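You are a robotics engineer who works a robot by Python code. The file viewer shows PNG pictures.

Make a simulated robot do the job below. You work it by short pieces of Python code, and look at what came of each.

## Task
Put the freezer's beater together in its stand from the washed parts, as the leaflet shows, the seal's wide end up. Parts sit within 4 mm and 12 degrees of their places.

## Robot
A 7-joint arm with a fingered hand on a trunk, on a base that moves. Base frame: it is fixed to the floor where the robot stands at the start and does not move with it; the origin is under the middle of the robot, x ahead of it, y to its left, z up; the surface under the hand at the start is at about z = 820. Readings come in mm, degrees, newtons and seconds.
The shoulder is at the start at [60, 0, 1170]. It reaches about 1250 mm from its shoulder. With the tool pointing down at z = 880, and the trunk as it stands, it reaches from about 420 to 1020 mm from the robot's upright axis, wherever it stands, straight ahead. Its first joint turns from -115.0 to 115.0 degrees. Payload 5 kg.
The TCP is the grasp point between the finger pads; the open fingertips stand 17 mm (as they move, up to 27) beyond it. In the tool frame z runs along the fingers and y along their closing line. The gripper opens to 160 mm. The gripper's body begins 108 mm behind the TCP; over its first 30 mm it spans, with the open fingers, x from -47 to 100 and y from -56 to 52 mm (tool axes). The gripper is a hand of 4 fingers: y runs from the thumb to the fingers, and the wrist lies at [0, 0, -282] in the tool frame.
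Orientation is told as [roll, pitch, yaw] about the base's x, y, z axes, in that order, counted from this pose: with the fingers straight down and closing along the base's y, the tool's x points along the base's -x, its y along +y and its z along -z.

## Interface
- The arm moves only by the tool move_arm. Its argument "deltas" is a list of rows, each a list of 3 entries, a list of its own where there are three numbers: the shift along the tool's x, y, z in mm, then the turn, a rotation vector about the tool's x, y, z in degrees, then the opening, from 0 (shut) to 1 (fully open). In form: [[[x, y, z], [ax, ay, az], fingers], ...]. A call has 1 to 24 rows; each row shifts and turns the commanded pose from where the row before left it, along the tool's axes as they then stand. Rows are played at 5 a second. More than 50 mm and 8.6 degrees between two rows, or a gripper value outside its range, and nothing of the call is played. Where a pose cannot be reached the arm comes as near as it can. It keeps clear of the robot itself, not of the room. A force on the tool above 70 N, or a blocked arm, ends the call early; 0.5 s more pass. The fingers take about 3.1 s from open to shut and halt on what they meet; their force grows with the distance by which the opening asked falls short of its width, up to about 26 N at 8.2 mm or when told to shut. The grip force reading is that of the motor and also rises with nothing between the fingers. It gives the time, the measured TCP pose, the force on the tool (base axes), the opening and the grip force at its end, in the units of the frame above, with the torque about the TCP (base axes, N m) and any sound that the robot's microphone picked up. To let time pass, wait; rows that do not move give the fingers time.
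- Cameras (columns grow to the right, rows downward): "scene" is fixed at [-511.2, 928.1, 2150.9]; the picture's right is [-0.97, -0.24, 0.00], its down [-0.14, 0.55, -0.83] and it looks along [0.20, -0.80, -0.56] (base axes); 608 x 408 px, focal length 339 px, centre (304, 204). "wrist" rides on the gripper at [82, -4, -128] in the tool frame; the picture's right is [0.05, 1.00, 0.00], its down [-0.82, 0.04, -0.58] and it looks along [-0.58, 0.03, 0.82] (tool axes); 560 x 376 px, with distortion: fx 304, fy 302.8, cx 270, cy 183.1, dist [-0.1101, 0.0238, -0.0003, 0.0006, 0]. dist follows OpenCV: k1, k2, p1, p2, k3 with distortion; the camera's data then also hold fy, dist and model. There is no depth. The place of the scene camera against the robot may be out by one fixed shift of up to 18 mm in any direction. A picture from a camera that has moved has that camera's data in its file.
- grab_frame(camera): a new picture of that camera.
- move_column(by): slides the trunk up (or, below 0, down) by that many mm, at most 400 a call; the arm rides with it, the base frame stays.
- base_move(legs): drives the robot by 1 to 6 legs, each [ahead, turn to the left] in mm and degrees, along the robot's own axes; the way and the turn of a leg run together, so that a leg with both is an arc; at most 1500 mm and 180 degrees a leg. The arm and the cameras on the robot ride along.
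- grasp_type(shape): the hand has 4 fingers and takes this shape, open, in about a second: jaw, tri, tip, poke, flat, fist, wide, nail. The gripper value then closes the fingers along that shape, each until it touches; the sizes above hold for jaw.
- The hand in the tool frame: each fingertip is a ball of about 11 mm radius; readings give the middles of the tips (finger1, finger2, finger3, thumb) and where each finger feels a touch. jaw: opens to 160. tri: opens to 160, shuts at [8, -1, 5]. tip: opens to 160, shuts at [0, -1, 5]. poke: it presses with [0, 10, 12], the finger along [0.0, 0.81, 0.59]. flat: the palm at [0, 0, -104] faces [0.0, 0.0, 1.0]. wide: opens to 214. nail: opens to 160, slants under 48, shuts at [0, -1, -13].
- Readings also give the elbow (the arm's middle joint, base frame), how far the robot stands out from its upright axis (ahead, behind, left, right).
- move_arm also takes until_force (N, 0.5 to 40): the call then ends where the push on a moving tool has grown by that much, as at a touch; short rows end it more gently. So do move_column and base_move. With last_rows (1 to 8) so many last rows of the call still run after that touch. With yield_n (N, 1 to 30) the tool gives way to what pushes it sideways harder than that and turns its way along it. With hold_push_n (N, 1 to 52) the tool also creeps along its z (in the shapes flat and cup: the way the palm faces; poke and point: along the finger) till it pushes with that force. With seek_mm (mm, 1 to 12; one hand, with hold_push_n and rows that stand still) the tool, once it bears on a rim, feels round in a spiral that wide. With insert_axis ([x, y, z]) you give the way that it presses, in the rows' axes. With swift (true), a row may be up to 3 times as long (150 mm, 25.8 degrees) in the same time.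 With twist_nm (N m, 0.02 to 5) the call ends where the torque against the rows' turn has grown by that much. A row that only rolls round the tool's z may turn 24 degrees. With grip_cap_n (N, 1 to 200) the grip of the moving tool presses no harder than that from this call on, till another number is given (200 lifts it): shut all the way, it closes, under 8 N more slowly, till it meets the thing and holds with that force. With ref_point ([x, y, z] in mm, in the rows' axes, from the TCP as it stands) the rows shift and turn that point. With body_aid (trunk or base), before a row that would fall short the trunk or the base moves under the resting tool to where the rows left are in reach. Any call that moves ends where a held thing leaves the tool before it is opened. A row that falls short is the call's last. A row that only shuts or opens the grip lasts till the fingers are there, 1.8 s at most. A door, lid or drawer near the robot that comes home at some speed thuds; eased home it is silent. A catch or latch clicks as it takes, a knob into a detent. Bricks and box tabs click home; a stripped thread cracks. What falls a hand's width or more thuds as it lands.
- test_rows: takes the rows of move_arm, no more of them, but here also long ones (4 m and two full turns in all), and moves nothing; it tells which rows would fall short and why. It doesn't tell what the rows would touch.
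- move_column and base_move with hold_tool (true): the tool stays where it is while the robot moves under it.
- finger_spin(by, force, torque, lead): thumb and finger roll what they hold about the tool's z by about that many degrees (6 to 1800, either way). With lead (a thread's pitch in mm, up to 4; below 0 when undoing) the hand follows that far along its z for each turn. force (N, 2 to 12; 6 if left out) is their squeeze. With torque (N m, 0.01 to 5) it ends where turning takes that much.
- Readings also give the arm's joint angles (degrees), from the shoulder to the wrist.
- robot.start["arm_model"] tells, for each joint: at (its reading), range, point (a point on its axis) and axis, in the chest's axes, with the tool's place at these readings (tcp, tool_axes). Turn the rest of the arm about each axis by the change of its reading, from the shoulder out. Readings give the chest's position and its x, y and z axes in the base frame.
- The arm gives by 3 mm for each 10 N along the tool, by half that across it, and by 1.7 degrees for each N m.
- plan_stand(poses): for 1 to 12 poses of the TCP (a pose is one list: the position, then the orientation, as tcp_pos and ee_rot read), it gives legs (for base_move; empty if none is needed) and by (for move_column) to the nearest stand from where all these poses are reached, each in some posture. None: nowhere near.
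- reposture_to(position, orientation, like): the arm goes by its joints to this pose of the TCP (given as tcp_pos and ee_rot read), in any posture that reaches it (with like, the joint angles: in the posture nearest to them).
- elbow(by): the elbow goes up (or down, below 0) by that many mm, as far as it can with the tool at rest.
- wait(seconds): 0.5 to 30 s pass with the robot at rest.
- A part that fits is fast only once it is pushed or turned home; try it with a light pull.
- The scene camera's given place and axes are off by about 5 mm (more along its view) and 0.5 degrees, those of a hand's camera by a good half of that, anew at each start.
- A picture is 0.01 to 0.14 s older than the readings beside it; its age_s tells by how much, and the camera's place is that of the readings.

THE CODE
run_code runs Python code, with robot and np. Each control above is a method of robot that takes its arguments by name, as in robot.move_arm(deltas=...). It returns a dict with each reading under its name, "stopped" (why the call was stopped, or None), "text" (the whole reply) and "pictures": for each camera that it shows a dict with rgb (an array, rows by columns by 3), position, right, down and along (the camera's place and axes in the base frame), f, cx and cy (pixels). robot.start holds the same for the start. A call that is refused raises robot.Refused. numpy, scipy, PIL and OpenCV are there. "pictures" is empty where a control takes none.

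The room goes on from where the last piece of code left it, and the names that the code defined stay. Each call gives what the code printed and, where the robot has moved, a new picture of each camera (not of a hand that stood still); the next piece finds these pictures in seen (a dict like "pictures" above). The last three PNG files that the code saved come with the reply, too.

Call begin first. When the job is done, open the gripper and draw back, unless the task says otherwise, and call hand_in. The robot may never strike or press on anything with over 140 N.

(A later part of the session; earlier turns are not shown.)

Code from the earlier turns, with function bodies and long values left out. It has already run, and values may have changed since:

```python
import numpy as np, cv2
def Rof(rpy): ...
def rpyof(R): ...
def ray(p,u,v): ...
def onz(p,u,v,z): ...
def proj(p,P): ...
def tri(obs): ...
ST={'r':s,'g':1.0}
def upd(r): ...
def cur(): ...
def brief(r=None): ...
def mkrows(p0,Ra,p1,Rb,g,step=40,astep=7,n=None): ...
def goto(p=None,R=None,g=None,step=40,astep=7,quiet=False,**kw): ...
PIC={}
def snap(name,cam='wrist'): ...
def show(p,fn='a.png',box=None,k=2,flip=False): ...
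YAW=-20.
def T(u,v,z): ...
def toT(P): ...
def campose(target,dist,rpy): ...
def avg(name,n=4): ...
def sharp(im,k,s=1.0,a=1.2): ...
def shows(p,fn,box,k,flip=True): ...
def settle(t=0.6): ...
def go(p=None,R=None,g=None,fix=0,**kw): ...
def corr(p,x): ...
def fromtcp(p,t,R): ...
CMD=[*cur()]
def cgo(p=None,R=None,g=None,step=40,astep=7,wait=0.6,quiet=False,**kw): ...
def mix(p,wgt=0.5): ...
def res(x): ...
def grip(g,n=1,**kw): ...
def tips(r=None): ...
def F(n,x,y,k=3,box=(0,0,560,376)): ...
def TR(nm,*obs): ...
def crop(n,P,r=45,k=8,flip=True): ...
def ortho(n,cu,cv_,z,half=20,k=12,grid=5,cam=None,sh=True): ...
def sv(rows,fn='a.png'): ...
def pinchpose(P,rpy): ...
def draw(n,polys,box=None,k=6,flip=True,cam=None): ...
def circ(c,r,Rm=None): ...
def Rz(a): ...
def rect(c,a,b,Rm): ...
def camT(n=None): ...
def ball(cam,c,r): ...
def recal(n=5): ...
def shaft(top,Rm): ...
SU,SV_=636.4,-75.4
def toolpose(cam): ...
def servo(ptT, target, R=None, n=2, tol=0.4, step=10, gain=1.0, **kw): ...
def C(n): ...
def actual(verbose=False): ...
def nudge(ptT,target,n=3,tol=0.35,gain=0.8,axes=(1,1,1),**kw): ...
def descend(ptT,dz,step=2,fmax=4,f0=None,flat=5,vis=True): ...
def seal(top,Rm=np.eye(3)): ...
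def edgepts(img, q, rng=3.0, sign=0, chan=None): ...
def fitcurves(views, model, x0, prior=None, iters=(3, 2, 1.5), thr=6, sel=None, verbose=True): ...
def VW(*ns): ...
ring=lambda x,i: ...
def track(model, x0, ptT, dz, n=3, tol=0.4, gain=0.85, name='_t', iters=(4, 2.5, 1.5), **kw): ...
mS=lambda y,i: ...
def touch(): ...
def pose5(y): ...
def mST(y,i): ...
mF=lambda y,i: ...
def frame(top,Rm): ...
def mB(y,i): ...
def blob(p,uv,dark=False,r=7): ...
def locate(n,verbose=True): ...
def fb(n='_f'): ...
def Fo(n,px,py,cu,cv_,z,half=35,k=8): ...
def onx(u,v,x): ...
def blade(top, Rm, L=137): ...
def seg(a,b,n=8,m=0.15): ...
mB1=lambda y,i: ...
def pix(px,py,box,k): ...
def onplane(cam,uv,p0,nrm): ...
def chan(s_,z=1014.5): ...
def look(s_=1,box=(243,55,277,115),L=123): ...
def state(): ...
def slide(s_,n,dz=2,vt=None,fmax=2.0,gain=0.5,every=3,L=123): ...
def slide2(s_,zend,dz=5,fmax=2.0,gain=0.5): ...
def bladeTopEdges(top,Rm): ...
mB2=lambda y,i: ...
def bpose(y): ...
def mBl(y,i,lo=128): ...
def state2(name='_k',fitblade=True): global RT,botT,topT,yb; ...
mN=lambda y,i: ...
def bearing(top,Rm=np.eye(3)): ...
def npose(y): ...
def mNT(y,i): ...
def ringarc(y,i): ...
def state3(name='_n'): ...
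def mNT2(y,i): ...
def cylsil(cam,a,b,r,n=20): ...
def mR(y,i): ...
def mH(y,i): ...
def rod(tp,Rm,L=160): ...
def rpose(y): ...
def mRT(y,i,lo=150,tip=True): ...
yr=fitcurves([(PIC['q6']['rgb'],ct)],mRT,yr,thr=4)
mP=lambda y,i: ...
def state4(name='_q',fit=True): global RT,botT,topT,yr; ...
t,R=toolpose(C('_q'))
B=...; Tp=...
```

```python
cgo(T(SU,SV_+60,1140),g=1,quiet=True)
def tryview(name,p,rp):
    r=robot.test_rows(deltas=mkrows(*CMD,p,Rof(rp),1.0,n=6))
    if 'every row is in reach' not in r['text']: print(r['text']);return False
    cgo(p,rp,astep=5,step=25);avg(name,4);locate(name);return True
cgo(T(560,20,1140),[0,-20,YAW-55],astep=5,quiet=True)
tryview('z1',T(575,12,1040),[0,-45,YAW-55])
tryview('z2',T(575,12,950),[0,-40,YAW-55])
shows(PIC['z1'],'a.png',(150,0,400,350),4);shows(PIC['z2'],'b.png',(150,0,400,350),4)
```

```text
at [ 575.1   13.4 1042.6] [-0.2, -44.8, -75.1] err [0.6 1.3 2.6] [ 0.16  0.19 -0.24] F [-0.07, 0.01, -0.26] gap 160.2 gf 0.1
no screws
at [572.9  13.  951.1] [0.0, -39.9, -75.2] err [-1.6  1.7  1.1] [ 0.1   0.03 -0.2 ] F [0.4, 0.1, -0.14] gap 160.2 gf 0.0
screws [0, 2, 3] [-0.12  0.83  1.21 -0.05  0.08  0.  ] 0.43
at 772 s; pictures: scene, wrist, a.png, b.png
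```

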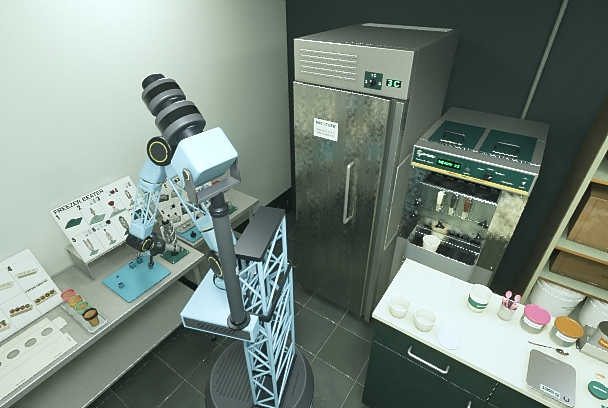

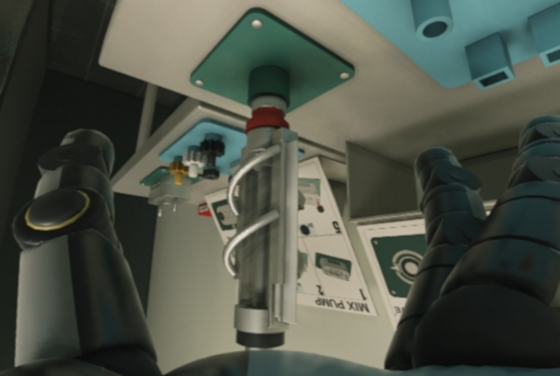

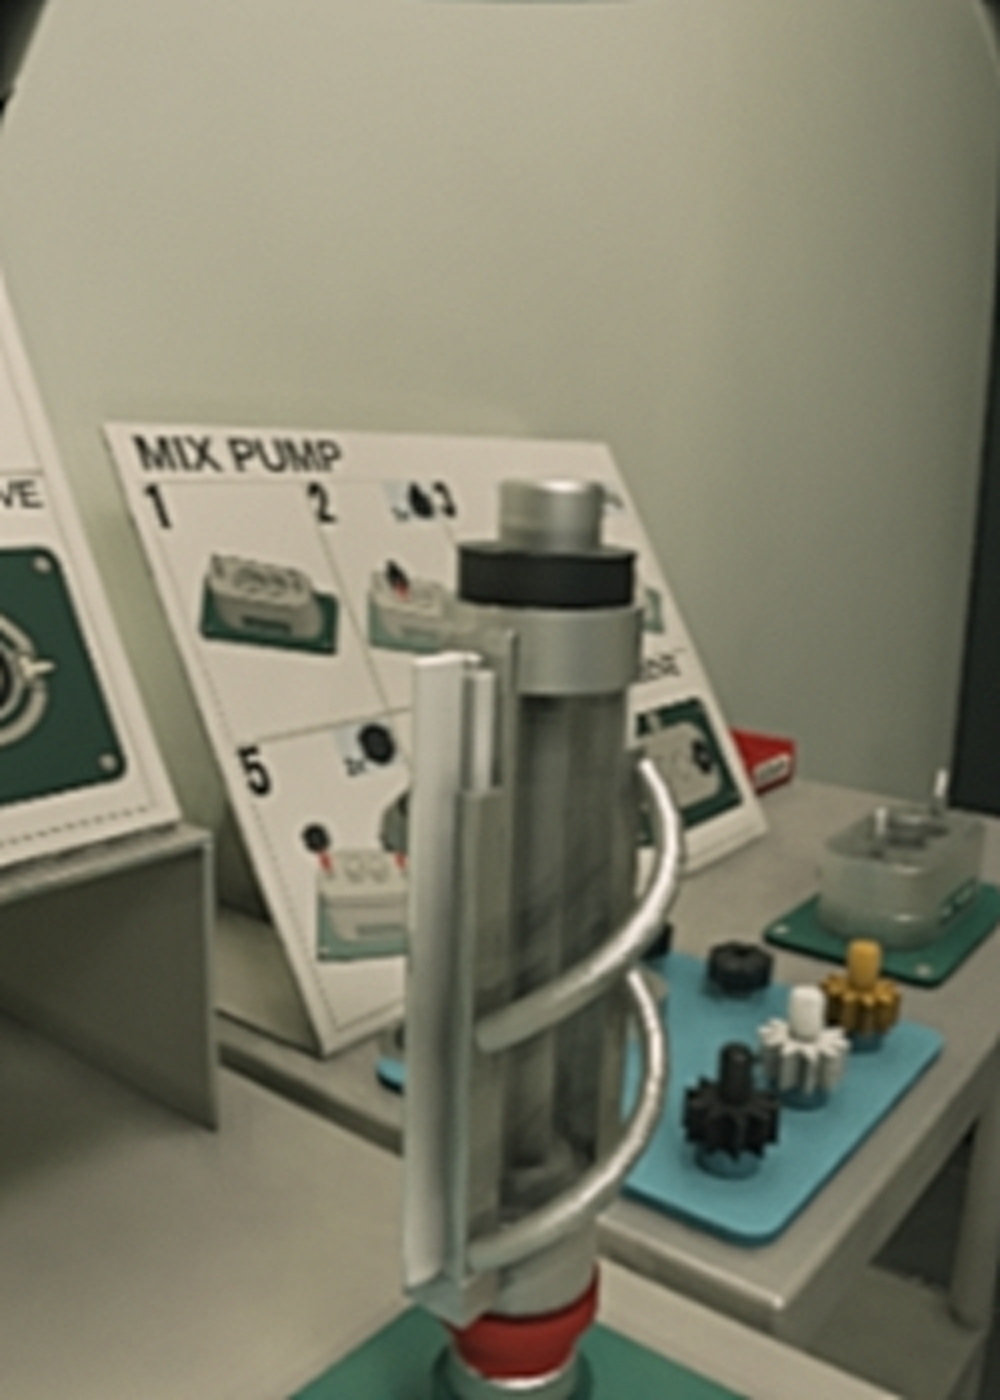

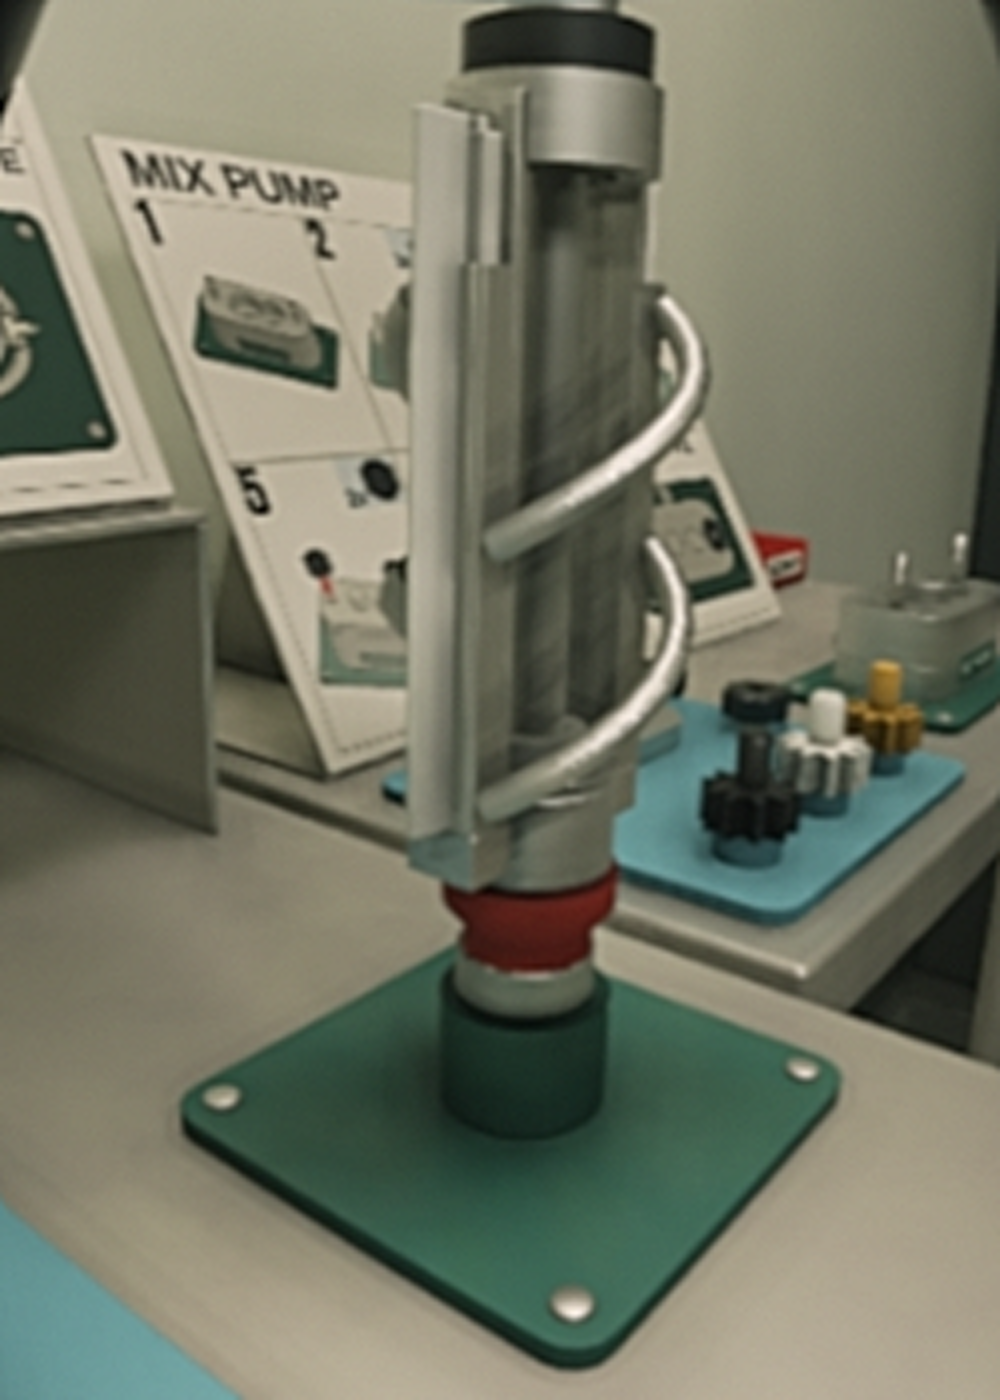

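```python
cgo(T(570,18,1150),step=25,quiet=True)
cgo(T(570,-20,1170),[0,0,YAW],astep=5,quiet=True)
cgo(T(SU+5,SV_-5,1160),[0,20,YAW],astep=5);avg('z3');locate('z3')
cgo(T(540,SV_,1130),[0,-15,YAW],astep=5);avg('z4');locate('z4')
sv([[crop('z3',T(SU,SV_,1000),75,5)[0],crop('z4',T(SU,SV_,970),125,3)[0]]])
cgo(T(520,0,1250),[0,0,YAW],astep=5);settle(2);touch()
show(snap('end','scene'),'b.png',box=(0,150,270,400),k=4)
```

```text
at [ 641.5  -78.6 1160.1] [0.4, 20.0, -19.8] err [0.7 1.6 0.1] [ 0.35 -0.13  0.06] F [0.06, 0.07, 0.22] gap 160.2 gf 0.0
screws [1, 2, 3] [ 0.17 -0.53 -0.1   0.13  0.04  0.02] 0.17
at [ 537.2  -75.2 1131.1] [0.0, -14.9, -20.0] err [-2.5  1.1  1.1] [0.03 0.09 0.  ] F [0.04, 0.07, 0.41] gap 160.2 gf 0.0
screws [2, 3] [ 0.66 -0.2   0.04  0.03  0.13  0.07] 0.15
at [ 518.2    1.7 1254.4] [0.2, 0.1, -20.1] err [-1.1  2.3  4.4] [ 0.22  0.03 -0.1 ] F [-0.27, -0.02, 0.25] gap 160.2 gf 0.1
gap 160.2 gf 0.2 touch None F [0.05, -0.01, -0.11]
at 786 s; pictures: scene, wrist, a.png, b.png
```

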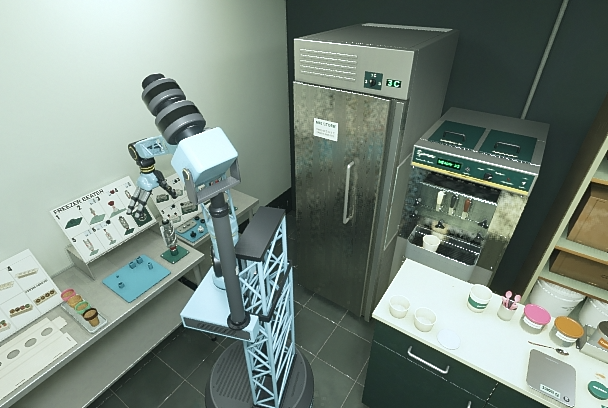

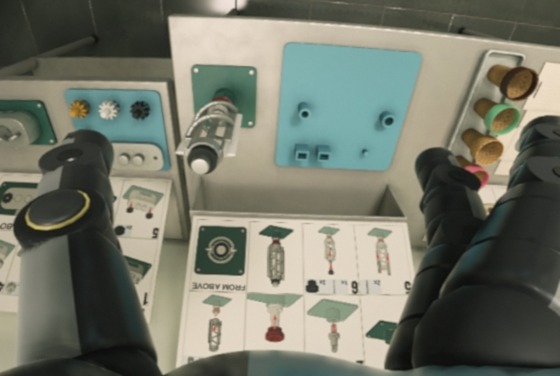

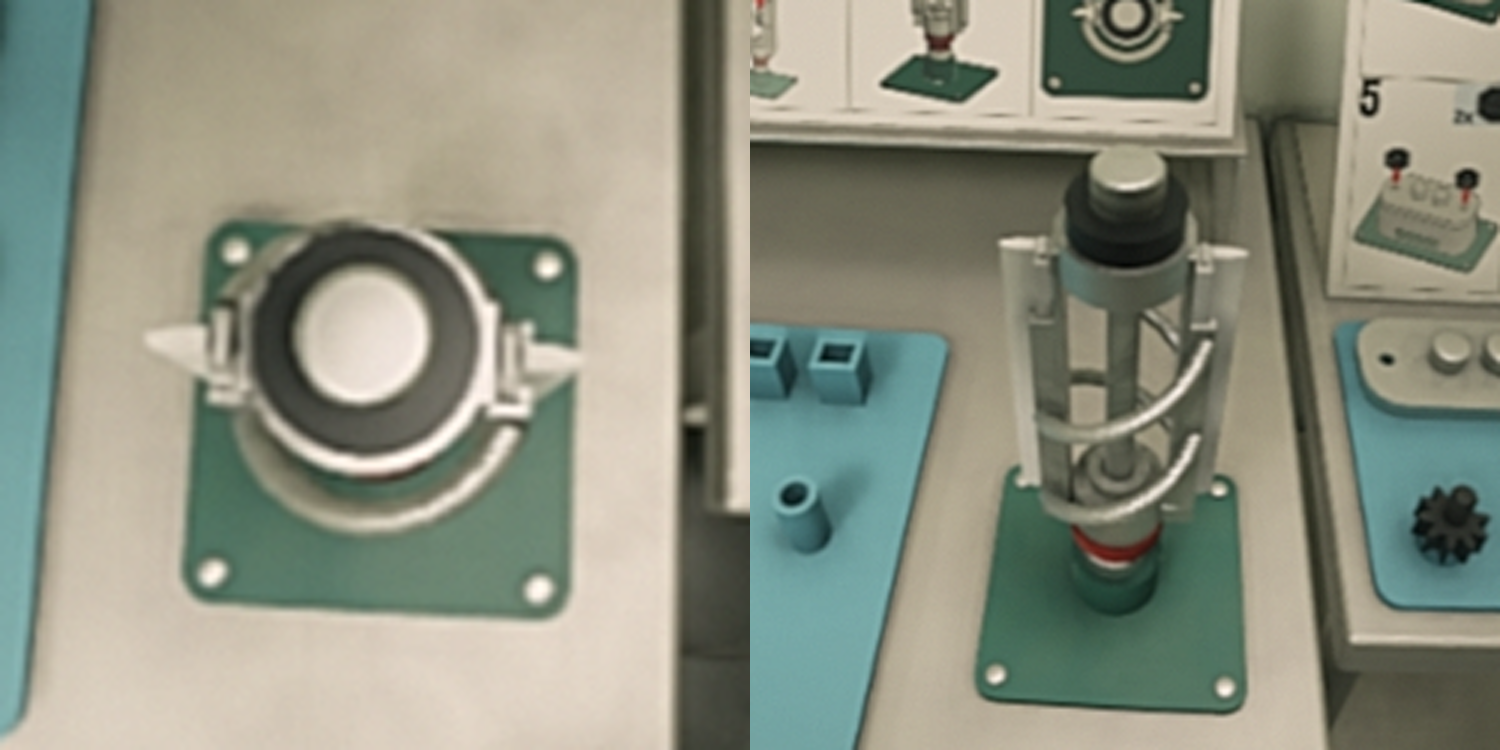

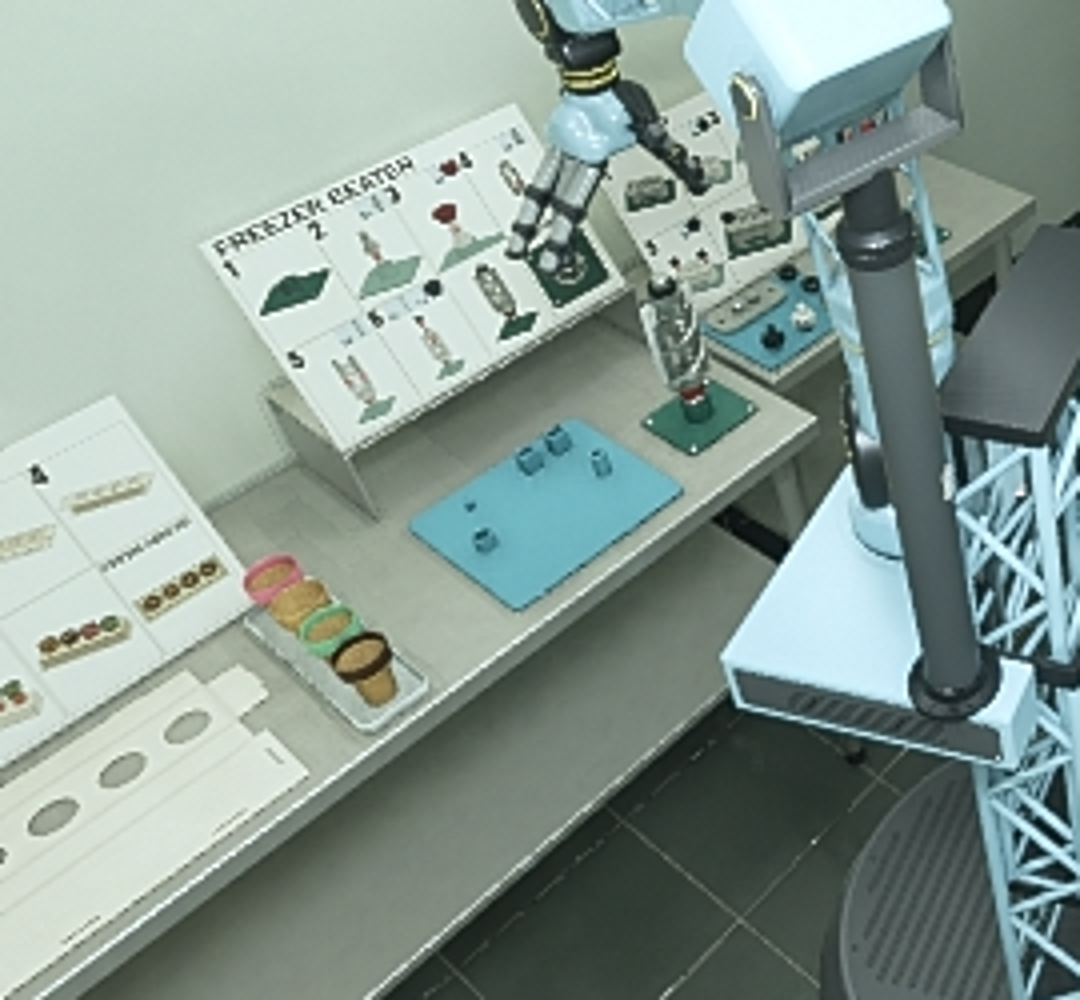

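Request:
hand_in()

```text
Handed in.
```

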